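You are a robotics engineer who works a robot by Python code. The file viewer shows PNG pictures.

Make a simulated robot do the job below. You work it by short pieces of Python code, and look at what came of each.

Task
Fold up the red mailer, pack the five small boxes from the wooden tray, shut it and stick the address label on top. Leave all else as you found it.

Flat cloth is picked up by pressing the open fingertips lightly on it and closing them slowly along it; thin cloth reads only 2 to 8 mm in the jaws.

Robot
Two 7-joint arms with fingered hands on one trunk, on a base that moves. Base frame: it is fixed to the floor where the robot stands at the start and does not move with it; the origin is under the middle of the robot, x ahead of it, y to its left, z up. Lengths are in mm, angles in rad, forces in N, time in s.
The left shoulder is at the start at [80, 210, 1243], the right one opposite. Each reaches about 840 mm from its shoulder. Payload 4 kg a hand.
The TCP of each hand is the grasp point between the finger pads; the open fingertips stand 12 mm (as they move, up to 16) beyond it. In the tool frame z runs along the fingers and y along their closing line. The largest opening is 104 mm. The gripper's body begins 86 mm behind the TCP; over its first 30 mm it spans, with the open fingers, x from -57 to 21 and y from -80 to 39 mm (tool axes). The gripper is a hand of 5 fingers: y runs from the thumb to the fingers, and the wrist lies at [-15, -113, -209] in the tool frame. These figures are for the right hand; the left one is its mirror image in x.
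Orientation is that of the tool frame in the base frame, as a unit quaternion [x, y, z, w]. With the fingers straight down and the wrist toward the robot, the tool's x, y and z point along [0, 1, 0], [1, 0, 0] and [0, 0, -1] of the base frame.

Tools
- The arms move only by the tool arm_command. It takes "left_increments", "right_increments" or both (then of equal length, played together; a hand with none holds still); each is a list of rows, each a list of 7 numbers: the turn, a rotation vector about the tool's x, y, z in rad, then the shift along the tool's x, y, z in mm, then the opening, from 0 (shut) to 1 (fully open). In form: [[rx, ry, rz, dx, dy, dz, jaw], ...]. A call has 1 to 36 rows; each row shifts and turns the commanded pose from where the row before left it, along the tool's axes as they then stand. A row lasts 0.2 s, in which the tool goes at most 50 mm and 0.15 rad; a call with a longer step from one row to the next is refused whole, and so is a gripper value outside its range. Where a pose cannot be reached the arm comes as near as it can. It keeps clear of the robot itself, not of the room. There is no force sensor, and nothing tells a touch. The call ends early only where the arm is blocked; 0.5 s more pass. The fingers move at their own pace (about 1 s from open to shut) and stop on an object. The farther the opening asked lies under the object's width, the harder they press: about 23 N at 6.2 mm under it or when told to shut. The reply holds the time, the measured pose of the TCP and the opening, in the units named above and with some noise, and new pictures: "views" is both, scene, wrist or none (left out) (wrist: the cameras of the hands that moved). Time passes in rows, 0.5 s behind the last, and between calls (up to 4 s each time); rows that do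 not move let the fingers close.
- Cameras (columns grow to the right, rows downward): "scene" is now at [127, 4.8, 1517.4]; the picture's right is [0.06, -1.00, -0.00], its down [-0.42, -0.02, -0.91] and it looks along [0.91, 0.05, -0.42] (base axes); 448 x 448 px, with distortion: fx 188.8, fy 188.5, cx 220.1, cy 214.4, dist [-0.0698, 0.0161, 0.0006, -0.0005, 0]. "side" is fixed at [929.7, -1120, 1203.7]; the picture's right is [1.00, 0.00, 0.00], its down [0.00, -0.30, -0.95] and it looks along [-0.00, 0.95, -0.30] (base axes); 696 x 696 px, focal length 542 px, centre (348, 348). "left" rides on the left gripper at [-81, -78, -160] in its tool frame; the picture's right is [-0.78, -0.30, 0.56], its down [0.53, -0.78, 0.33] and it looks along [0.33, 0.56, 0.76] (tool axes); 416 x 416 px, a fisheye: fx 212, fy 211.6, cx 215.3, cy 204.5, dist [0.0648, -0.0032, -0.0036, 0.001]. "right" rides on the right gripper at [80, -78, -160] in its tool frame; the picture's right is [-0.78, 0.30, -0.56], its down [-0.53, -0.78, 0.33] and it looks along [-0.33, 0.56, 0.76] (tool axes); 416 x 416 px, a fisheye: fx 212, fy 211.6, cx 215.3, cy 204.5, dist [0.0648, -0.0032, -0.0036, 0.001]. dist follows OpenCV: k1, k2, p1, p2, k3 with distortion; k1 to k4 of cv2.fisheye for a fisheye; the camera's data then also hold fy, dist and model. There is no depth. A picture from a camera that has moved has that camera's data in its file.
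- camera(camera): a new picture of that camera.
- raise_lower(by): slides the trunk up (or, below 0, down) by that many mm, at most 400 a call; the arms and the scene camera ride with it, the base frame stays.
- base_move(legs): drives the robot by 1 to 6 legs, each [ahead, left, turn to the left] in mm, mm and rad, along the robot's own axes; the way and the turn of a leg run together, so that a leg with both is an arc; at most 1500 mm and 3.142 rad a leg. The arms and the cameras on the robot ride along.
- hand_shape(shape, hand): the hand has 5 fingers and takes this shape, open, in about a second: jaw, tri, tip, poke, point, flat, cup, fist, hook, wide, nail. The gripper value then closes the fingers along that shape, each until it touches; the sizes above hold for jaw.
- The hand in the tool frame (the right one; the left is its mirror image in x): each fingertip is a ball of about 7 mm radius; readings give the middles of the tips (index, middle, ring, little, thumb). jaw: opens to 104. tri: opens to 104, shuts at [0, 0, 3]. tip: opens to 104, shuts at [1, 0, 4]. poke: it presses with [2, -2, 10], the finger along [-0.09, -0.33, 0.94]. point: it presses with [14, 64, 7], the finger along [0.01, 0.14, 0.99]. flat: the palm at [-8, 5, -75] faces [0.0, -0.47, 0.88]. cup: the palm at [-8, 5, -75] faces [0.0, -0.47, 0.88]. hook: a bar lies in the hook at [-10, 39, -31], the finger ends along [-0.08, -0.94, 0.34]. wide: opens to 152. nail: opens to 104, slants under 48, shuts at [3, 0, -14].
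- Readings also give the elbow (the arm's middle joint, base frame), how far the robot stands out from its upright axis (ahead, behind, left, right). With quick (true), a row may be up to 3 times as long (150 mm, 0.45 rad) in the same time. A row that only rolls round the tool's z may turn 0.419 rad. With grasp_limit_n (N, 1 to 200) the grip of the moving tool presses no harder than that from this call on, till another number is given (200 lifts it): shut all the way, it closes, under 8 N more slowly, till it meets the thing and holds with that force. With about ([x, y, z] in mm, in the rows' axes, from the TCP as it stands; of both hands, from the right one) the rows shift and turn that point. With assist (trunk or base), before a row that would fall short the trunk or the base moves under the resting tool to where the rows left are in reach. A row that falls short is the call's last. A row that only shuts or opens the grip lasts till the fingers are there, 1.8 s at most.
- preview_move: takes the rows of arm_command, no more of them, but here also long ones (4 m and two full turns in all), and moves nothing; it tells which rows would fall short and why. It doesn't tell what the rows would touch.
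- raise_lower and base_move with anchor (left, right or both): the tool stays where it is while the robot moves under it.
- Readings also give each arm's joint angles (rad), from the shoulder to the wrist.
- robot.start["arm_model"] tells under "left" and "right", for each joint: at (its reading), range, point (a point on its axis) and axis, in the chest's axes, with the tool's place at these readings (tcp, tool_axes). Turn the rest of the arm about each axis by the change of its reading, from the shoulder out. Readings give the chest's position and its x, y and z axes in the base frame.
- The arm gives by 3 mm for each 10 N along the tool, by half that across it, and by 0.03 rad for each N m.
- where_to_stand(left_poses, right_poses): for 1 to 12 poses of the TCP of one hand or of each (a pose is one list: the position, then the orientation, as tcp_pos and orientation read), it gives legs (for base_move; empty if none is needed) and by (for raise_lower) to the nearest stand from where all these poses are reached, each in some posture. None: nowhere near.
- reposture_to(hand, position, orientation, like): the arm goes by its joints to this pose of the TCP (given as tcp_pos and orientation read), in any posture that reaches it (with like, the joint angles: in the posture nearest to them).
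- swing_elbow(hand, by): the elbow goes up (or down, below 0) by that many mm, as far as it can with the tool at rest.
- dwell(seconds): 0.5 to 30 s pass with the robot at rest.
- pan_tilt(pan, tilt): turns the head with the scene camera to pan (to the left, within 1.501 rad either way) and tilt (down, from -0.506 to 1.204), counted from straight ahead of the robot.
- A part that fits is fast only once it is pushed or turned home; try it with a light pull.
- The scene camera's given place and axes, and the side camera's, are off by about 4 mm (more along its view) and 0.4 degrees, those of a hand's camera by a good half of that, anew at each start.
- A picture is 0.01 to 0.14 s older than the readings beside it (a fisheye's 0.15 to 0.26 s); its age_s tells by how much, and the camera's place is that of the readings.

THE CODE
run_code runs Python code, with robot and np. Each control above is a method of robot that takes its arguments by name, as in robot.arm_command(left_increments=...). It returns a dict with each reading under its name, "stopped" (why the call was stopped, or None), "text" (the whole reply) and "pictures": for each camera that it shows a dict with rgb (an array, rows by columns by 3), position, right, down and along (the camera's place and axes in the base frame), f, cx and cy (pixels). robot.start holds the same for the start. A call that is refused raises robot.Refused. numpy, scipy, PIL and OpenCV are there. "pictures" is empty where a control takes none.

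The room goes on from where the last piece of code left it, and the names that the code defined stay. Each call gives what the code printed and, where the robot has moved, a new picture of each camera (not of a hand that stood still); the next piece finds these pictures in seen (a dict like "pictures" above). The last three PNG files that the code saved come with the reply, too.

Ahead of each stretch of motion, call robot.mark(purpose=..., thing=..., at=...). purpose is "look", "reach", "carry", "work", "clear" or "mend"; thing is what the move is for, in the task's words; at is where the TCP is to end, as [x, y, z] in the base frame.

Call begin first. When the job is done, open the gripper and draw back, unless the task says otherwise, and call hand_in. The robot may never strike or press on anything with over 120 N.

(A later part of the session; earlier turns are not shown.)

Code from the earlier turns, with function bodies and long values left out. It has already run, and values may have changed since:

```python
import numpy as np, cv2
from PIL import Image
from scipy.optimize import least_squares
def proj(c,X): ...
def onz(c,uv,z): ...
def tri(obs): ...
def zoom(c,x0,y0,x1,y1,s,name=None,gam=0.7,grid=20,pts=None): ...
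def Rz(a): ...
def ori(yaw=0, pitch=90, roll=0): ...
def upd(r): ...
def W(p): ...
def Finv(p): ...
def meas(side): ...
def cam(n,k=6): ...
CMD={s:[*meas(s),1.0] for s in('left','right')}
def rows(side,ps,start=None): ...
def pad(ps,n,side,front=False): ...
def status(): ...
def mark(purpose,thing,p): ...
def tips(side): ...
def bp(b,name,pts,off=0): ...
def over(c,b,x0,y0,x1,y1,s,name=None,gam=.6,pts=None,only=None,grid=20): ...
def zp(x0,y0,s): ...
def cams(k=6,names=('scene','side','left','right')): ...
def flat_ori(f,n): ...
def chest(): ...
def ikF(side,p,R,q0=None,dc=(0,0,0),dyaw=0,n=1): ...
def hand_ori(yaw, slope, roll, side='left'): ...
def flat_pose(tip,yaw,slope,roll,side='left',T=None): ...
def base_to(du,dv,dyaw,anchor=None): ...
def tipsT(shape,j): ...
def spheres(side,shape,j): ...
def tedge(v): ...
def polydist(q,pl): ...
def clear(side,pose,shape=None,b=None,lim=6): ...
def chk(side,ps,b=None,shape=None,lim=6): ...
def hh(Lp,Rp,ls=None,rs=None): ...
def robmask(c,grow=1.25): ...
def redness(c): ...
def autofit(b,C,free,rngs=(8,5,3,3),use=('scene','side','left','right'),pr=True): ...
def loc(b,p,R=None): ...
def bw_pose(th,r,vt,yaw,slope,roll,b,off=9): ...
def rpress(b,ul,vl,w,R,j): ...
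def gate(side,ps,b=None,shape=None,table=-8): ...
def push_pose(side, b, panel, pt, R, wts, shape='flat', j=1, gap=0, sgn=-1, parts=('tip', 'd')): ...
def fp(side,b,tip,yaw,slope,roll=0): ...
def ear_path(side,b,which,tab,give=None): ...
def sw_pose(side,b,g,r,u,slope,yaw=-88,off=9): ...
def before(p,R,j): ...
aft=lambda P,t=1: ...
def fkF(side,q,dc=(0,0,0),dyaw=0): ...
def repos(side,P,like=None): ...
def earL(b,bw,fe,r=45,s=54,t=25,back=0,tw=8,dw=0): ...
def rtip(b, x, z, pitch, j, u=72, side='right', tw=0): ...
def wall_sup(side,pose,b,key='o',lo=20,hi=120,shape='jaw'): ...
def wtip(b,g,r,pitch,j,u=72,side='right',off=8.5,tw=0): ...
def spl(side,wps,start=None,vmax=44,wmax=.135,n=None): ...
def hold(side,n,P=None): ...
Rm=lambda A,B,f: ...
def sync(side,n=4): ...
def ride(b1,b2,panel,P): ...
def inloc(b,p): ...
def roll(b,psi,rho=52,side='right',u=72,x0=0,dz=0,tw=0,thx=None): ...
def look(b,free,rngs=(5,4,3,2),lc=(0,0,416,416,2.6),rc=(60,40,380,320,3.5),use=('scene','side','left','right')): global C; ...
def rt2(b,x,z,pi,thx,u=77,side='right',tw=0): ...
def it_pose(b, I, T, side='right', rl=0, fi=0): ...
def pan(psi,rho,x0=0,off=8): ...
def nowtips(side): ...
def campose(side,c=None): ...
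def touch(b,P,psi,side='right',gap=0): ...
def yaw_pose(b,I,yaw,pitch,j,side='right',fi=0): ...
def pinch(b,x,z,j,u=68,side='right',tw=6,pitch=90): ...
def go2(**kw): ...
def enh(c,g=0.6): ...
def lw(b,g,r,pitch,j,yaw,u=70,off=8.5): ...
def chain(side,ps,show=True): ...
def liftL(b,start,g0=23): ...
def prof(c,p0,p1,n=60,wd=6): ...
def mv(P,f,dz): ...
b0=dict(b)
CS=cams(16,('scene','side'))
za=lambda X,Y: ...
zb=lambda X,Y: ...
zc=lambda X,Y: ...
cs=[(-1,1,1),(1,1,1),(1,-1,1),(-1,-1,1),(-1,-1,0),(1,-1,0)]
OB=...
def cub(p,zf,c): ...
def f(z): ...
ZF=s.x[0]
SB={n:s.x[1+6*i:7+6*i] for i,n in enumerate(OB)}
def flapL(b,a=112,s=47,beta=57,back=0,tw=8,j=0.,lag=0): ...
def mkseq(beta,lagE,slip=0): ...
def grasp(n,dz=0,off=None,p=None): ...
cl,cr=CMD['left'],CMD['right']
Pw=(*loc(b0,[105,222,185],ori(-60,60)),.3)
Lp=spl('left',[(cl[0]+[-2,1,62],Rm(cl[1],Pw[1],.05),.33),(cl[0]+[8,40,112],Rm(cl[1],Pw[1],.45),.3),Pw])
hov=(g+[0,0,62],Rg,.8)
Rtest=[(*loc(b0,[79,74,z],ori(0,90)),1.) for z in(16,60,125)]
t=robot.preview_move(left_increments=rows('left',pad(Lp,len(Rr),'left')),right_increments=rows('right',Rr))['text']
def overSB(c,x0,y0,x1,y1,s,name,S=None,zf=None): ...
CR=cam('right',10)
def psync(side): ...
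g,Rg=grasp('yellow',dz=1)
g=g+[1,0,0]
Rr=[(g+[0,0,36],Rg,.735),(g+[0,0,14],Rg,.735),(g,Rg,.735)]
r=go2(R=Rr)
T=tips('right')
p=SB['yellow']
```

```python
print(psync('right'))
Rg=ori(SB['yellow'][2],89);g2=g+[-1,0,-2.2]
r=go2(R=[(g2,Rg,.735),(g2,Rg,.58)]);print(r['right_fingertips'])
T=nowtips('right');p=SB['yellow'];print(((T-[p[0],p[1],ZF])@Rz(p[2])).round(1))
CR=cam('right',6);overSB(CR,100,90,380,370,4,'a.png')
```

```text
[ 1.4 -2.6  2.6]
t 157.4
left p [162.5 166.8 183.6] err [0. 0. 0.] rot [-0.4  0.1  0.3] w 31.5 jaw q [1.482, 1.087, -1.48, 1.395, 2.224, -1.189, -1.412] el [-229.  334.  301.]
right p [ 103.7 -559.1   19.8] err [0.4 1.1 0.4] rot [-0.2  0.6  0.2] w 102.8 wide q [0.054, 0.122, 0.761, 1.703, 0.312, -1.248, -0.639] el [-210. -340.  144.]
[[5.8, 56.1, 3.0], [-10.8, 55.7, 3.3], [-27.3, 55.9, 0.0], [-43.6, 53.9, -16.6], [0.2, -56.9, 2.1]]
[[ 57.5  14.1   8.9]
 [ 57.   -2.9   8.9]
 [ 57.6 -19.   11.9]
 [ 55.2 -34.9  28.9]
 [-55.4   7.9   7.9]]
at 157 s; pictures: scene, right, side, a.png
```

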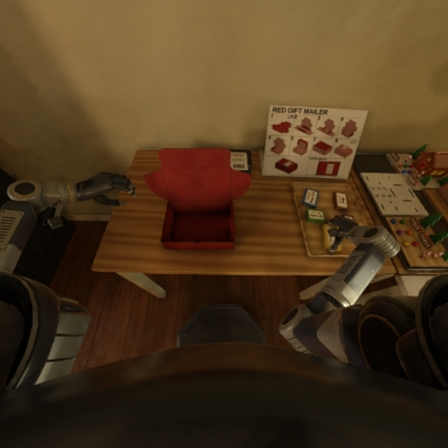

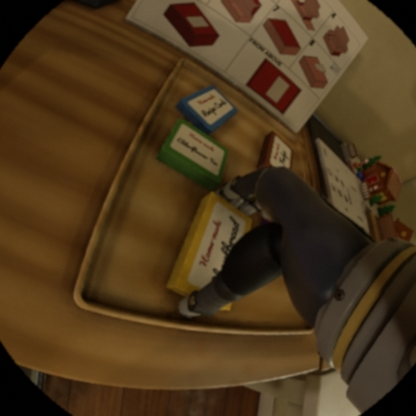

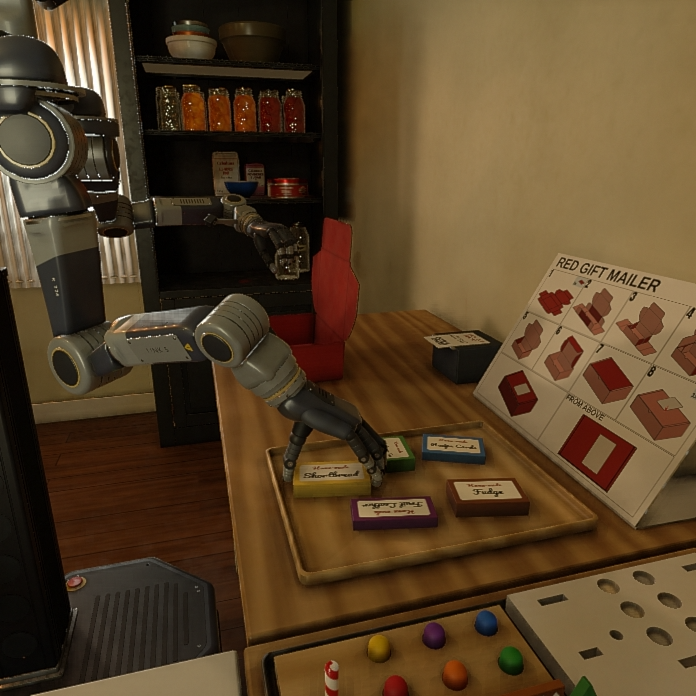

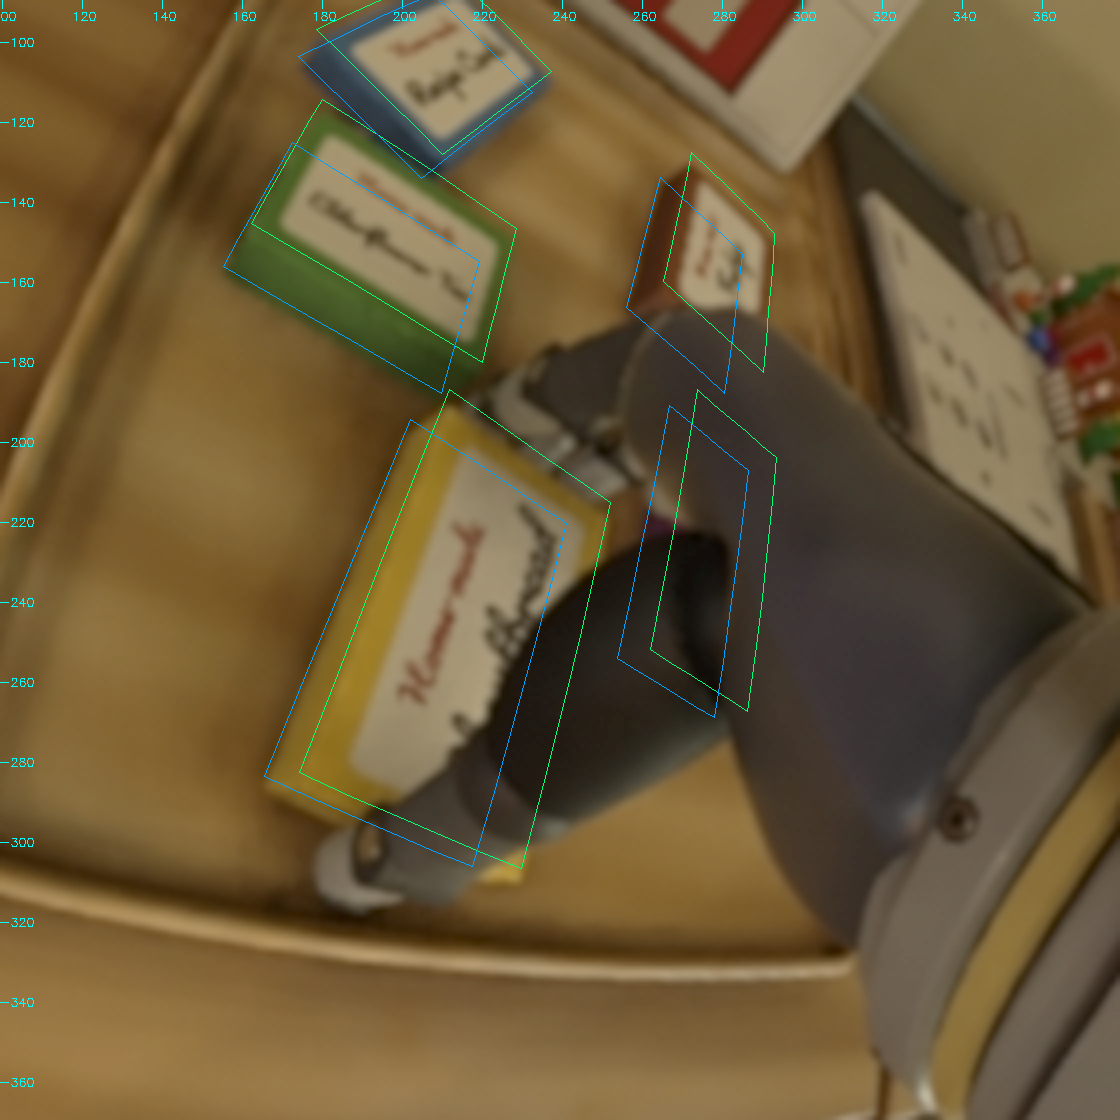

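```python
def dest(v,u=81,z=16,off=8): return loc(b0,[u,v+off,z],ori(0,89))
def carry(D,comp):
    c=CMD['right'];j=c[2];p=c[0];Rd=D[1];d=D[0]-comp
    w=[(p+[0,0,32],c[1],j)]
    if p[0]>170: w.append(((p[0]*.6+50,p[1]*.55-140,95),Rm(c[1],Rd,.4),j))
    else: w.append(((p[0]*.5+62,p[1]*.6-130,92),Rm(c[1],Rd,.4),j))
    w+=[((128,-262,124),Rm(c[1],Rd,.85),j),((d[0]-5,max(d[1]-45,-150),124),Rd,j),((d[0],d[1],104),Rd,j)]
    return spl('right',w,vmax=47)
D=dest(66)
Rr=carry(D,np.array([4.,1,0]))
for p in Rr: print(p[0].round(),clear('right',(p[0],p[1],1.04),'jaw',b0,10))
mark('carry','yellow small box',D[0])
t=robot.preview_move(right_increments=rows('right',Rr))['text'];print(t[:120]);assert 'every row' in t
r=go2(R=Rr)
C=cams(6)
b=autofit(b0,C,['u','v','yaw','fw','bw','lid'],rngs=(4,3,2))
over(C['right'],b,40,20,400,400,2.8,'a.png');over(C['left'],b,220,90,400,280,5,'b.png')
```

```text
[ 104. -554.   62.] {}
[ 109. -514.   80.] {}
[ 113. -470.   91.] {}
[ 117. -427.  101.] {}
[ 121. -383.  111.] {}
[ 124. -339.  118.] {}
[ 127. -294.  123.] {}
[ 128. -250.  124.] {}
[ 130. -205.  124.] {}
[ 131. -160.  124.] {}
[ 131. -115.  124.] {}
[132. -70. 124.] {}
[134. -25. 124.] {}
[139.  14. 104.] {}
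every row is in reach
right fingertips at the last pose, as now bent (base frame): [[829.0, 104.0, 905.0], [834.0, 88.0,
t 160.9
left p [162.3 166.5 183.8] err [-0.2 -0.3  0.2] rot [-0.3  0.2  0.2] w 31.5 jaw q [1.484, 1.087, -1.482, 1.4, 2.222, -1.185, -1.41] el [-229.  334.  301.]
right p [140.5  14.9 106.6] err [1.4 0.6 2.6] rot [-0.2  0.5  0.2] w 89.7 wide q [-0.946, 0.623, 0.003, 1.325, -0.524, -1.513, 0.86] el [-138. -222.  184.]
{'u': '63.0±0.3', 'v': '-59.3±0.3', 'yaw': '0.3±0.1', 'fw': '85.7±0.4', 'bw': '86.5±0.7', 'lid': '0.4±0.9'} {'scene': 100, 'side': 171, 'left': 157, 'right': 89} med 0.37
at 161 s; pictures: scene, right, side, a.png, b.png
```

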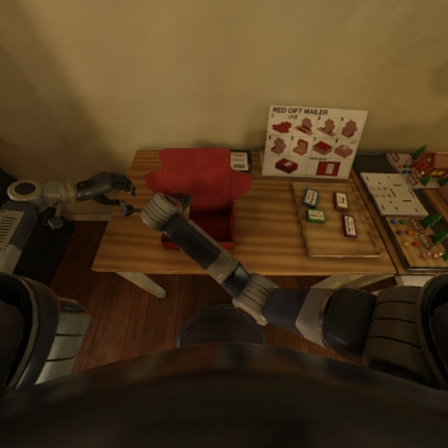

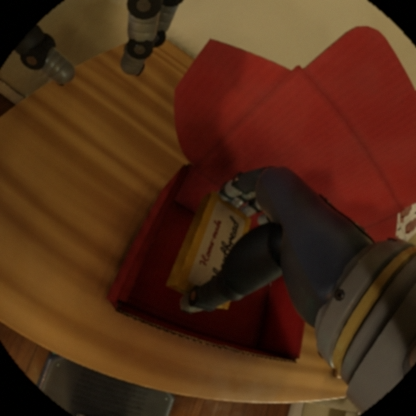

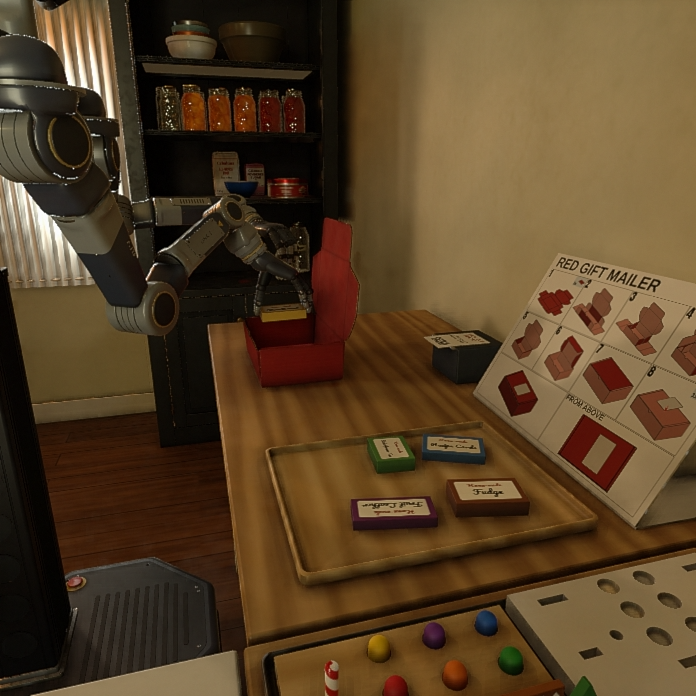

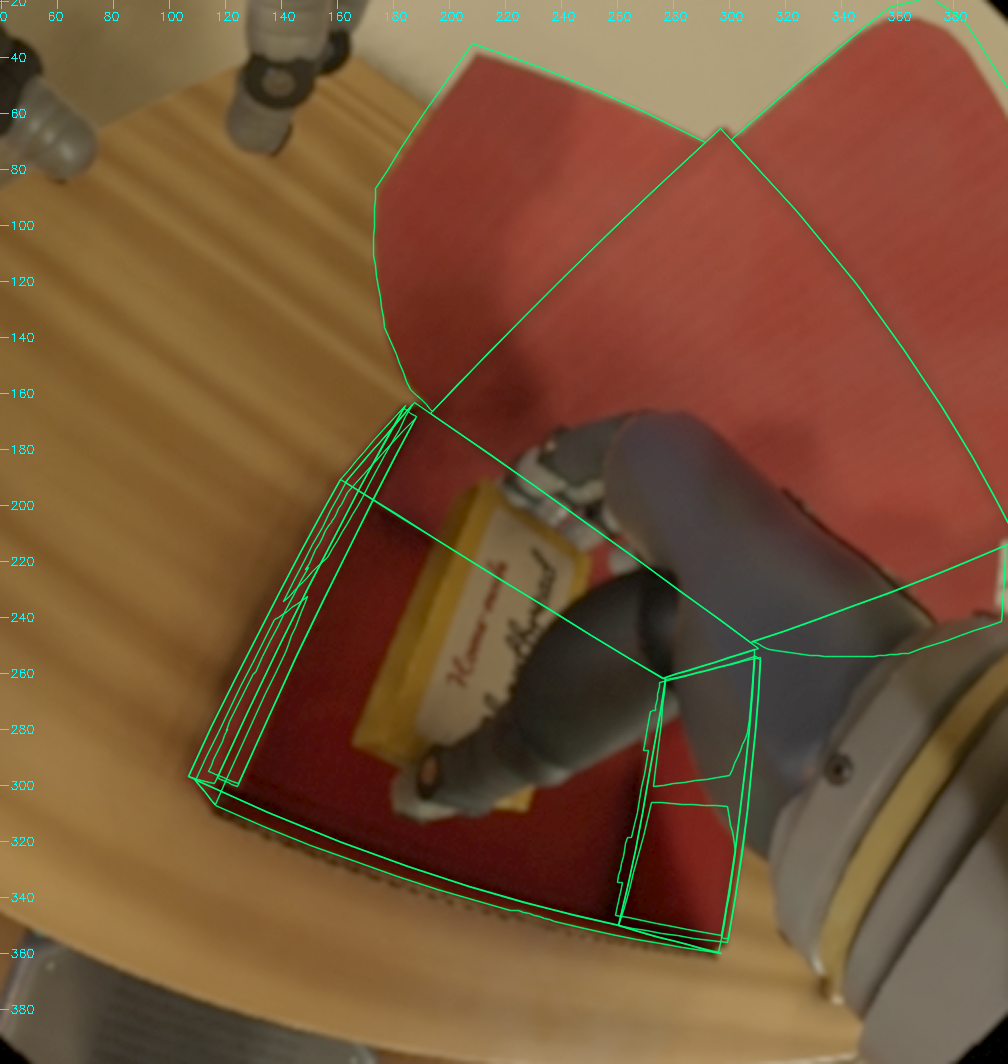

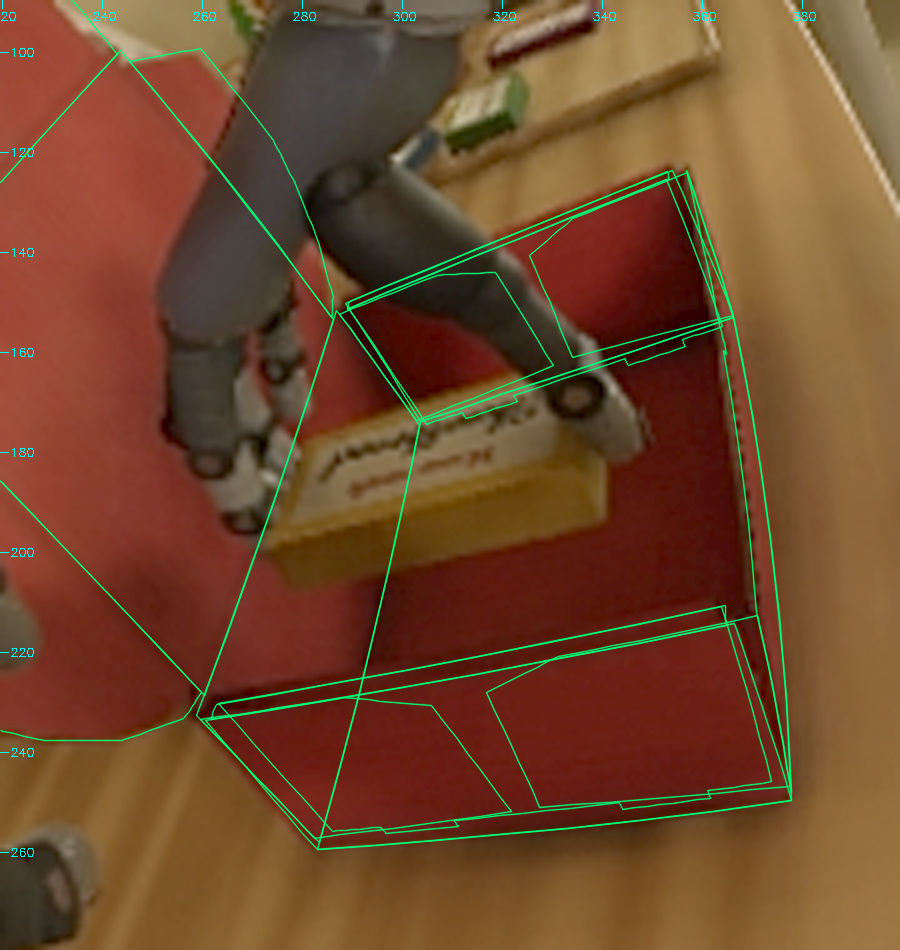

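```python
b0=dict(b,u=62.6,v=-59.2,yaw=.2,fw=86,bw=86)
print(r['right_fingertips'],psync('right'))
D=dest(66,u=80.5,z=17)
j=CMD['right'][2]
Rr=[(D[0]+[0,0,z],D[1],j) for z in(58,26,8,0)]
r=go2(R=Rr);print(r['right_fingertips'])
C=cams(6)
def sbloc(n,v,u,z,yaw=0):
    p=SB[n].copy();p[:2]=loc(b0,[u,v,0])[:2];p[2]=b0['yaw']+yaw;return np.r_[p[:6],z]
overSB(C['right'],60,100,340,400,3.6,'a.png',{'y':sbloc('yellow',66,81,3)})
```

```text
[[6.0, 51.8, 4.5], [-10.8, 53.0, 3.6], [-27.8, 52.3, 0.0], [-42.5, 47.2, -14.1], [0.4, -57.7, 1.8]] [1.4 0.6 2.6]
t 162.2
left p [162.1 167.  183.7] err [-0.4  0.2  0.1] rot [-0.3  0.2  0.2] w 31.5 jaw q [1.484, 1.087, -1.482, 1.396, 2.222, -1.185, -1.412] el [-229.  334.  301.]
right p [144.5  18.   19.3] err [1.6 3.  2.3] rot [-0.1  0.7  0.3] w 90.6 wide q [-0.934, 0.543, -0.003, 1.133, -0.538, -1.278, 0.997] el [-150. -240.  176.]
[[5.7, 50.8, 4.4], [-10.9, 52.3, 3.8], [-27.8, 52.3, 0.0], [-42.5, 47.2, -14.1], [-0.4, -58.4, 1.5]]
at 162 s; pictures: scene, right, side, a.png
```

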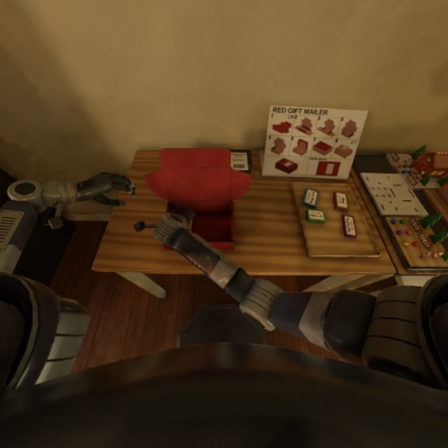

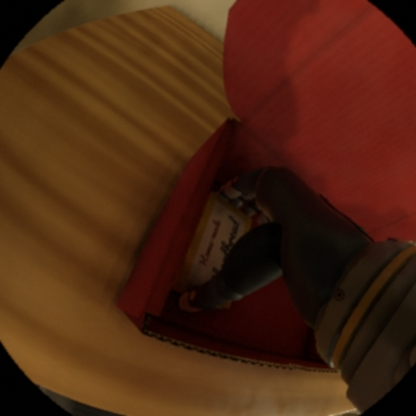

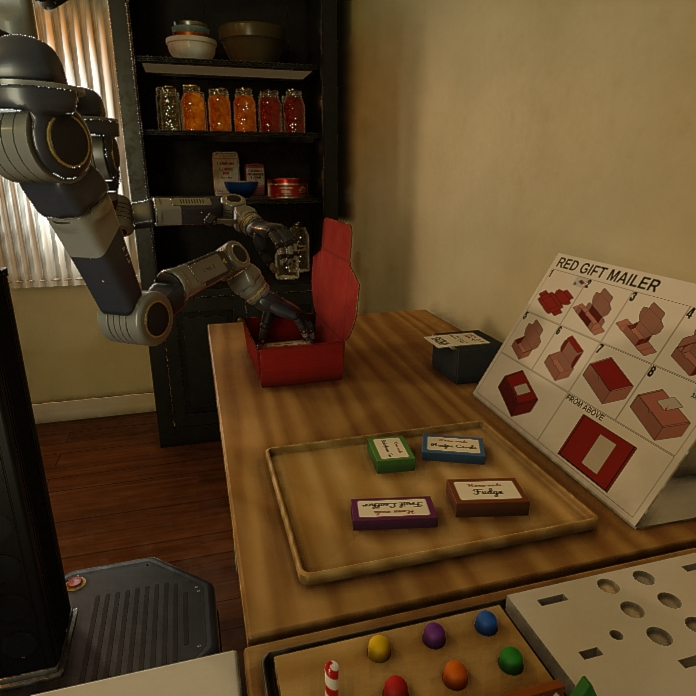

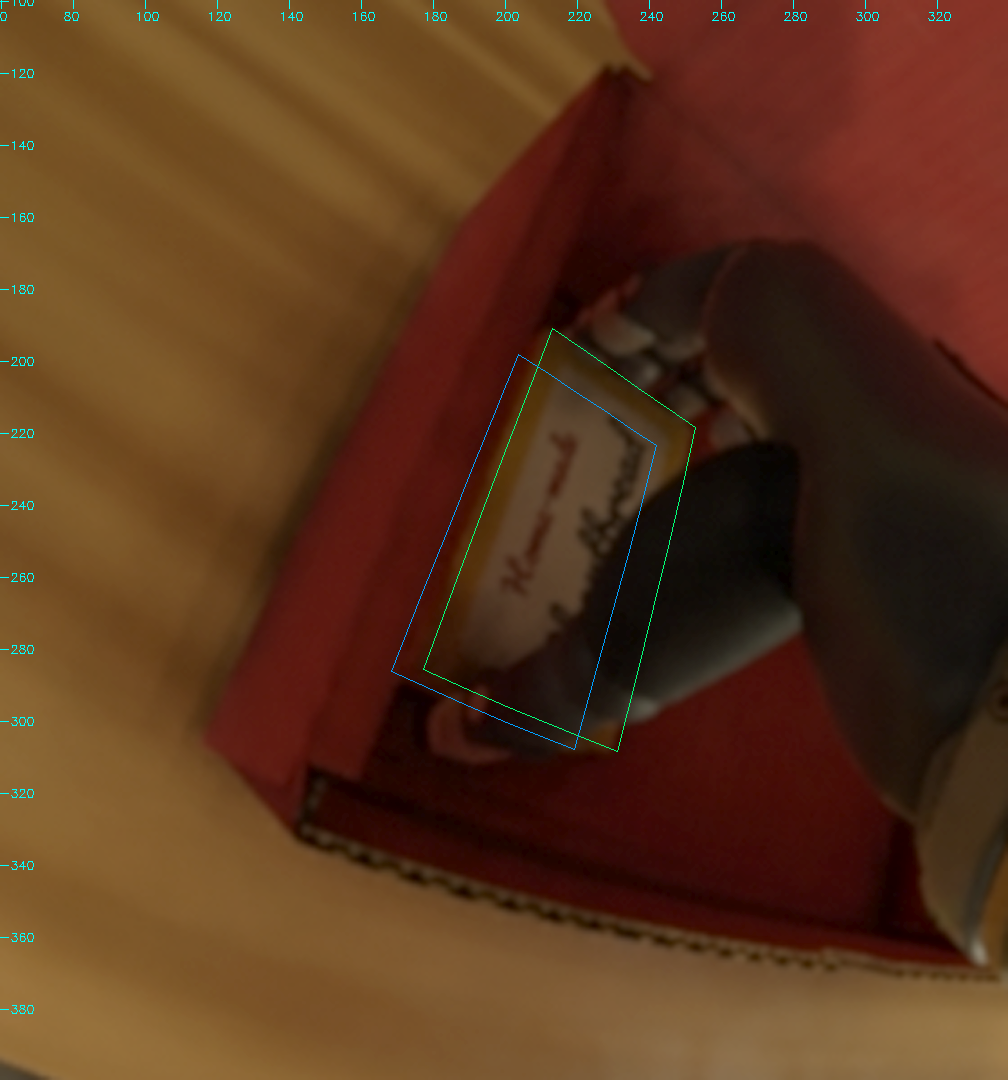

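```python
def fetch(n,jo,jrel,dz=-1.5,h=15):
    psync('right');c=CMD['right'];g,Rg=grasp(n);Rg=ori(SB[n][2],89);p=c[0]+[0,0,dz]
    A=[(p,c[1],c[2]),(p,c[1],jrel)] if abs(dz)>.8 else [(p,c[1],jrel)]
    w=[((p[0]-2,p[1],100),c[1],jrel),((134,min(p[1]-50,-60),124),c[1],jrel),((130,-262,122),Rm(c[1],Rg,.2),jo)]
    w+=[((g[0]*.75+32,g[1]*.75-62,92),Rm(c[1],Rg,.8),jo),(g+[0,0,h+30],Rg,jo),(g+[0,0,h],Rg,jo)]
    B=spl('right',w,start=A[-1],vmax=47)
    for q in B:
        o=clear('right',(q[0],q[1],min(q[2]*152/104,1.08)),'jaw',b0,3)
        if o: print(q[0].round(),o)
    t=robot.preview_move(right_increments=rows('right',A+B))['text'];assert 'every row' in t,t
    mark('clear','small box in the mailer',A[-1][0]);go2(R=A,quiet=True) if False else None
    mark('reach',n+' small box',g)
    r=go2(R=A+B)
    T=tips('right');p=SB[n];print(((T-[p[0],p[1],ZF])@Rz(p[2])).round(1))
    global CR;CR=cam('right',8);overSB(CR,100,90,380,370,4,'a.png',{k:SB[k] for k in LEFT})
LEFT=['purple','brown','blue','green']
fetch('purple',.72,.715)
CS2=cam('scene',6);zoom(CS2,150,185,250,260,10,'b.png')
```

```text
t 168.3
left p [162.6 166.3 183.5] err [ 0.1 -0.4 -0.1] rot [-0.3  0.2  0.2] w 31.5 jaw q [1.484, 1.087, -1.48, 1.396, 2.224, -1.189, -1.412] el [-229.  334.  301.]
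right p [ 153.2 -653.6   31. ] err [-1.4 -2.4 -4.6] rot [-0.1  0.7  0. ] w 108.3 wide q [0.347, 0.51, 0.735, 1.347, 0.173, -1.297, -0.876] el [-103. -388.  172.]
[[ 60.   10.6  23. ]
 [ 59.9  -6.7  21.9]
 [ 61.  -23.8  25.9]
 [ 57.6 -38.5  43.8]
 [-63.1   3.6  22.7]]
at 168 s; pictures: scene, right, side, a.png, b.png
```

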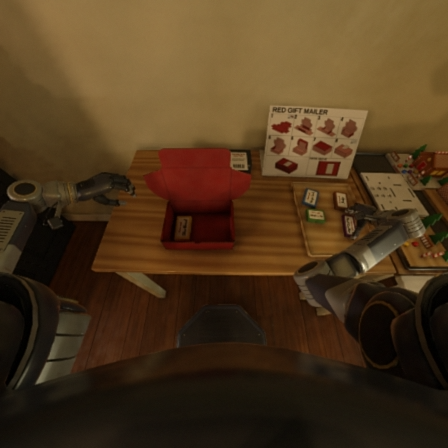

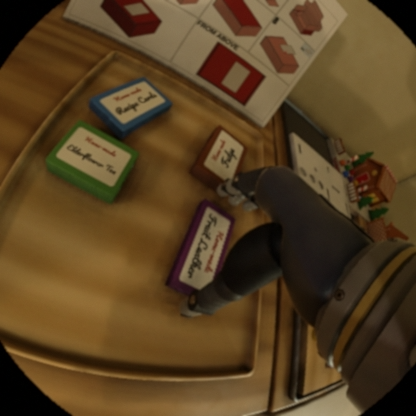

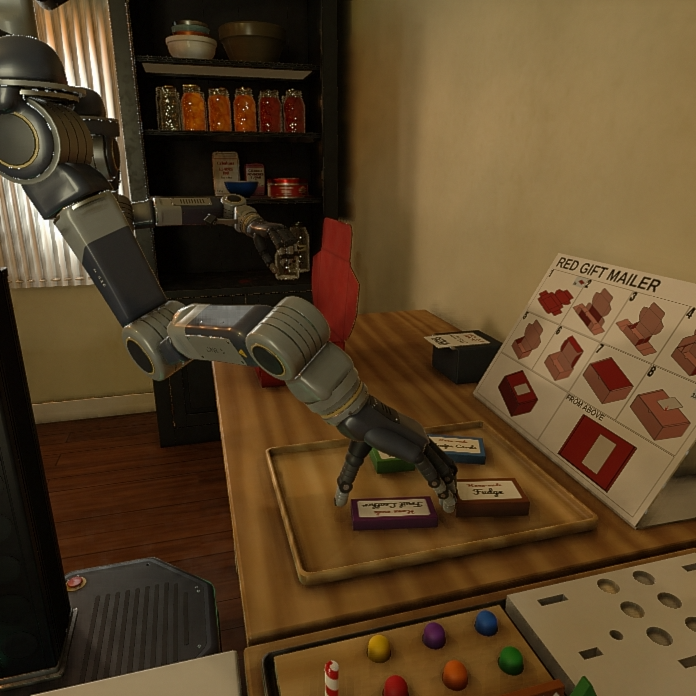

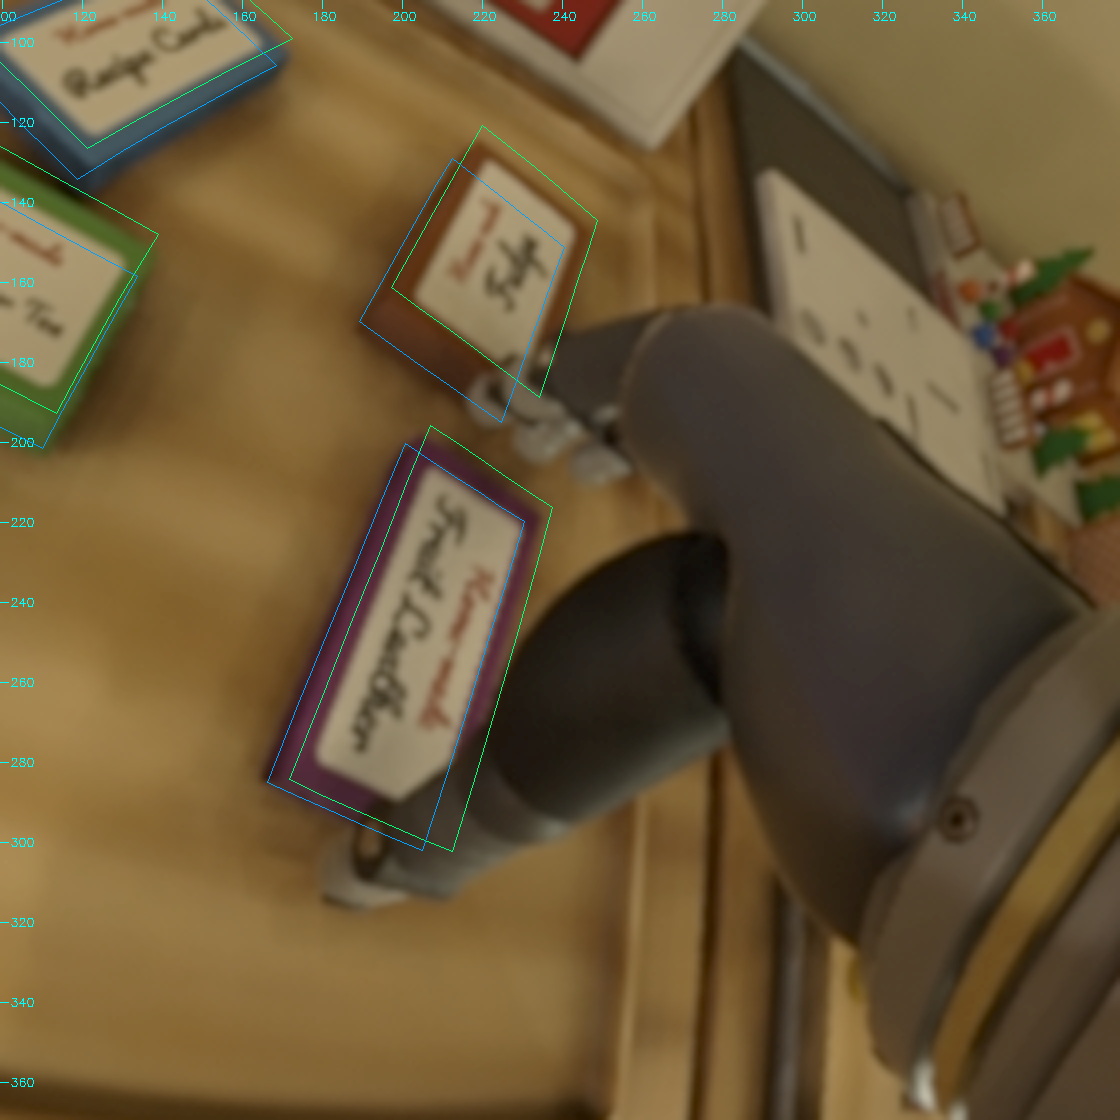

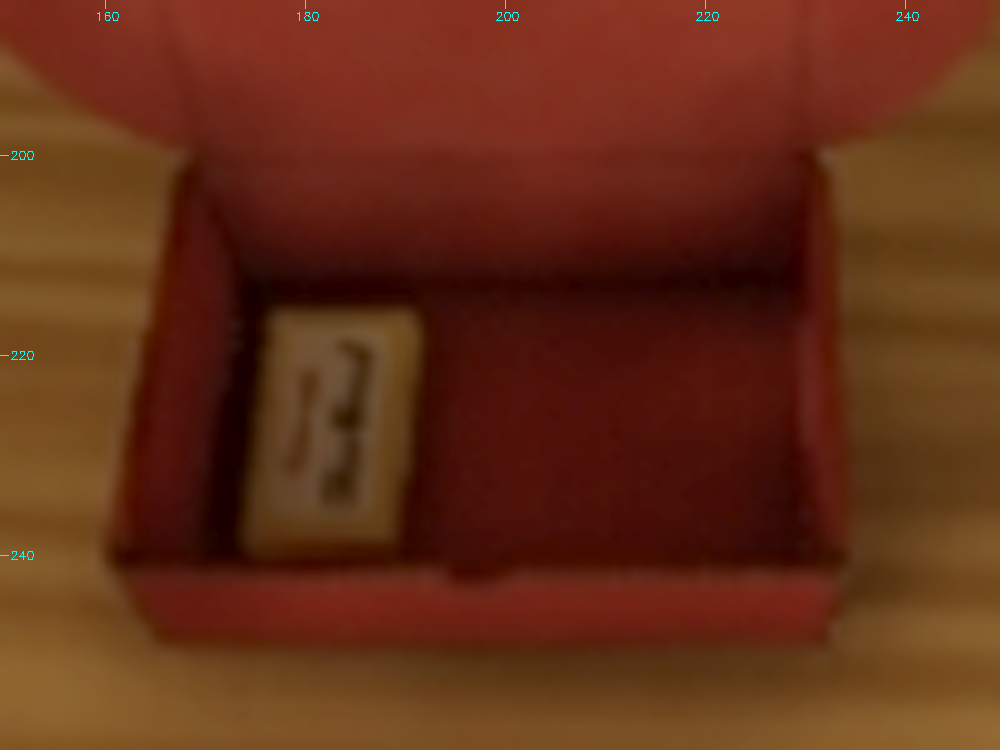

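```python
zoom(enh(CR,.8),155,185,250,310,9,'a.png');zoom(enh(CR,.8),180,110,260,200,11,'b.png');zoom(enh(CR,.8),35,65,185,215,7,'c.png')
```

```text
at 168 s; pictures: a.png, b.png, c.png
```

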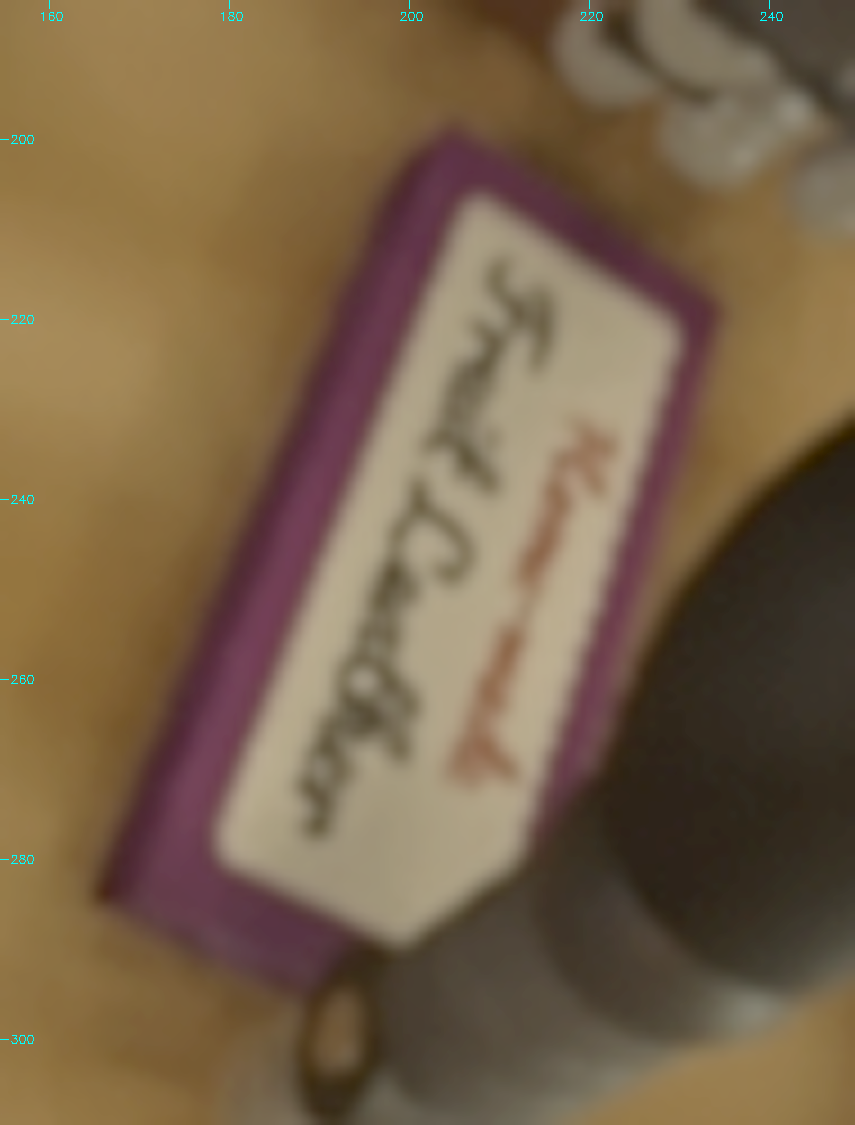

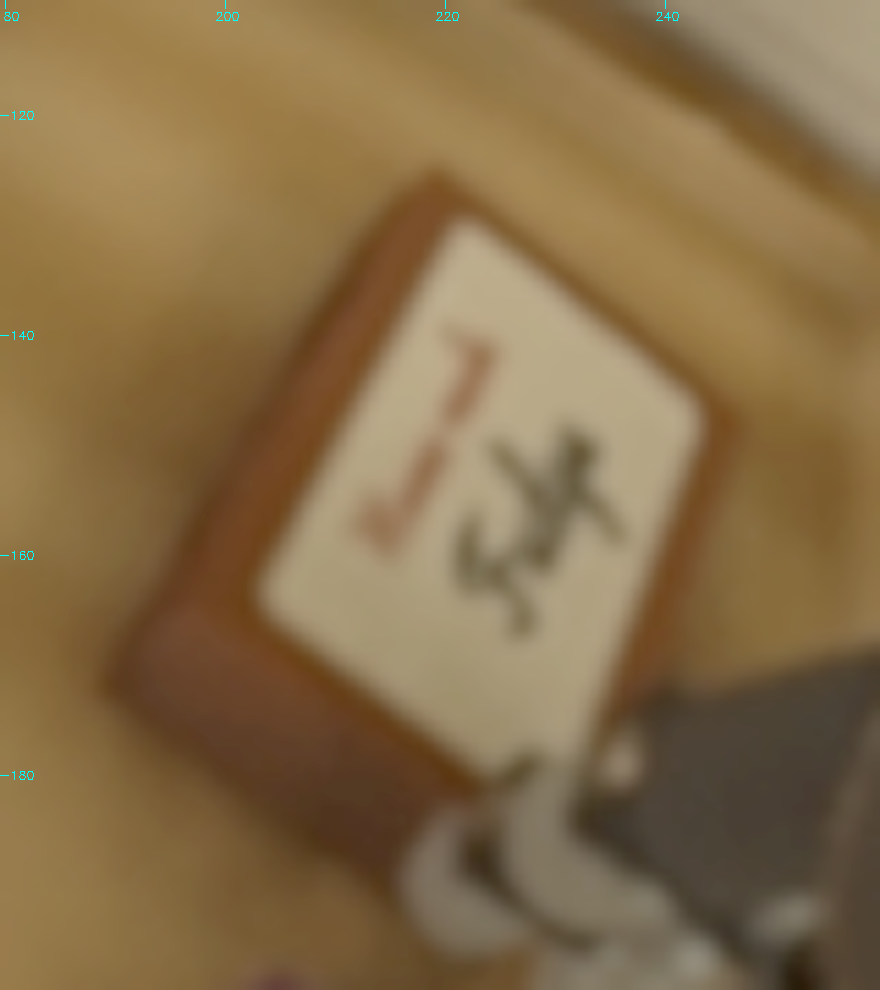

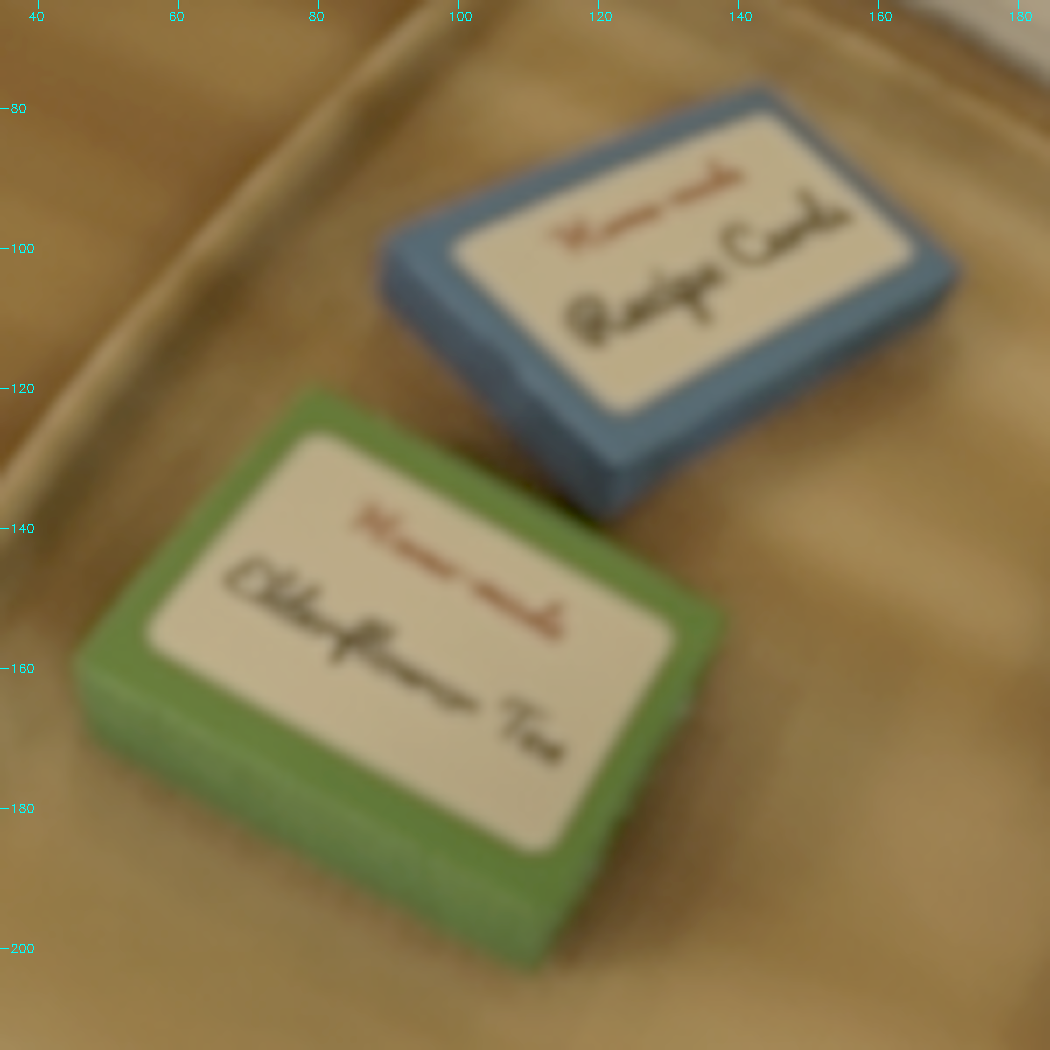

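```python
ra=lambda X,Y:(155+X/9-.5,185+Y/9-.5);rb_=lambda X,Y:(180+X/11-.5,110+Y/11-.5);rc_=lambda X,Y:(35+X/7-.5,65+Y/7-.5)
OH={'purple':[((1,1,1),ra(452,116)),((1,-1,1),ra(724,308)),((-1,1,0),ra(94,900))],
'brown':[((1,1,1),rb_(437,165)),((1,-1,1),rb_(744,422)),((-1,1,0),rb_(98,685))],
'blue':[((1,1,1),rc_(765,80)),((1,-1,1),rc_(967,268)),((-1,1,1),rc_(378,245)),((-1,-1,0),rc_(610,528))],
'green':[((1,1,1),rc_(315,382)),((1,-1,1),rc_(730,615)),((-1,1,1),rc_(70,662)),((-1,-1,0),rc_(535,975))]}
def f(z):
    o=[]
    for i,n in enumerate(LEFT):
        p=z[4+6*i:10+6*i];pts,sc_=OB[n]
        o.append((proj(CS['side'],W(cub(p,z[0],cs)+z[1:4]))-np.array(pts)).ravel());o.append((proj(CS['scene'],W(cub(p,z[0],[(0,0,1)])))[0]-sc_)*.5)
        o.append((proj(CR,W(cub(p,z[0],[c for c,_ in OH[n]])))-np.array([q for _,q in OH[n]])).ravel()*.7)
    return np.concatenate(o+[z[1:4]/2.5*.4])
s=least_squares(f,np.r_[5,0,0,0,np.concatenate([SB[n] for n in LEFT])]);print('floor',s.x[:4].round(1),'rms',s.fun.std().round(2))
SB2={n:s.x[4+6*i:10+6*i] for i,n in enumerate(LEFT)}
for n in LEFT: print(n,SB2[n].round(1),SB[n].round(1))
print(np.sqrt(np.diag(np.linalg.inv(s.jac.T@s.jac)))[:4].round(1)*.4)
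```

```text
floor [ 1.3 -0.2  2.   6. ] rms 0.27
purple [ 153.6 -659.3  -12.7   99.1   44.2   12.6] [ 153.  -658.   -12.7   99.    43.3   13.3]
brown [ 276.3 -665.3  -13.9   89.1   53.7   18.8] [ 276.  -663.3  -13.6   89.4   53.4   19.1]
blue [ 295.7 -535.8  -24.8   89.9   56.8   13.3] [ 296.2 -532.8  -25.5   89.7   56.5   12.8]
green [ 199.5 -528.6   -6.9   53.9   68.7   19.1] [ 199.  -527.2   -6.6   54.    68.3   19.6]
[0.92 0.68 2.24 0.92]
at 168 s; pictures: none, as the robot has not moved
```

```python
ZF=3.
for n in LEFT: SB[n]=(SB[n]+2*SB2[n])/3
def grip(n,jc,z=13.8):
    psync('right');c=CMD['right'];g,_=grasp(n);g[2]=z;Rg=ori(SB[n][2],89)
    r=go2(R=[((c[0]+2*g)/3,Rg,c[2]),(g,Rg,c[2]),(g,Rg,jc)]);print(r['right_fingertips'])
    T=nowtips('right');p=SB[n];print(((T-[p[0],p[1],ZF])@Rz(p[2])).round(1))
    global CR;CR=cam('right',6);overSB(CR,130,130,330,340,4.5,'a.png',{n:SB[n]})
    c=cam('side',6);uv=proj(c,W(g))[0].astype(int);zoom(c,uv[0]-70,uv[1]-45,uv[0]+70,uv[1]+30,8,'b.png')
mark('reach','purple small box',grasp('purple')[0])
grip('purple',.58)
```

```text
t 169.6
left p [162.3 166.8 183.4] err [-0.2  0.1 -0.2] rot [-0.3  0.2  0.2] w 31.5 jaw q [1.484, 1.087, -1.48, 1.395, 2.224, -1.189, -1.412] el [-229.  334.  301.]
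right p [ 154.6 -651.    13.9] err [-0.3  1.1  0.1] rot [-0.3  0.4 -0.1] w 95.3 wide q [0.344, 0.494, 0.737, 1.307, 0.187, -1.241, -0.89] el [-105. -385.  171.]
[[5.4, 57.4, 2.8], [-10.7, 56.8, 3.7], [-27.4, 54.9, 0.2], [-42.0, 50.8, -16.1], [0.3, -59.0, 1.3]]
[[ 57.2  12.1   7. ]
 [ 56.9  -4.9   7. ]
 [ 54.7 -21.8  10. ]
 [ 49.8 -35.5  25. ]
 [-59.5   6.4   6. ]]
at 170 s; pictures: scene, right, side, a.png, b.png
```

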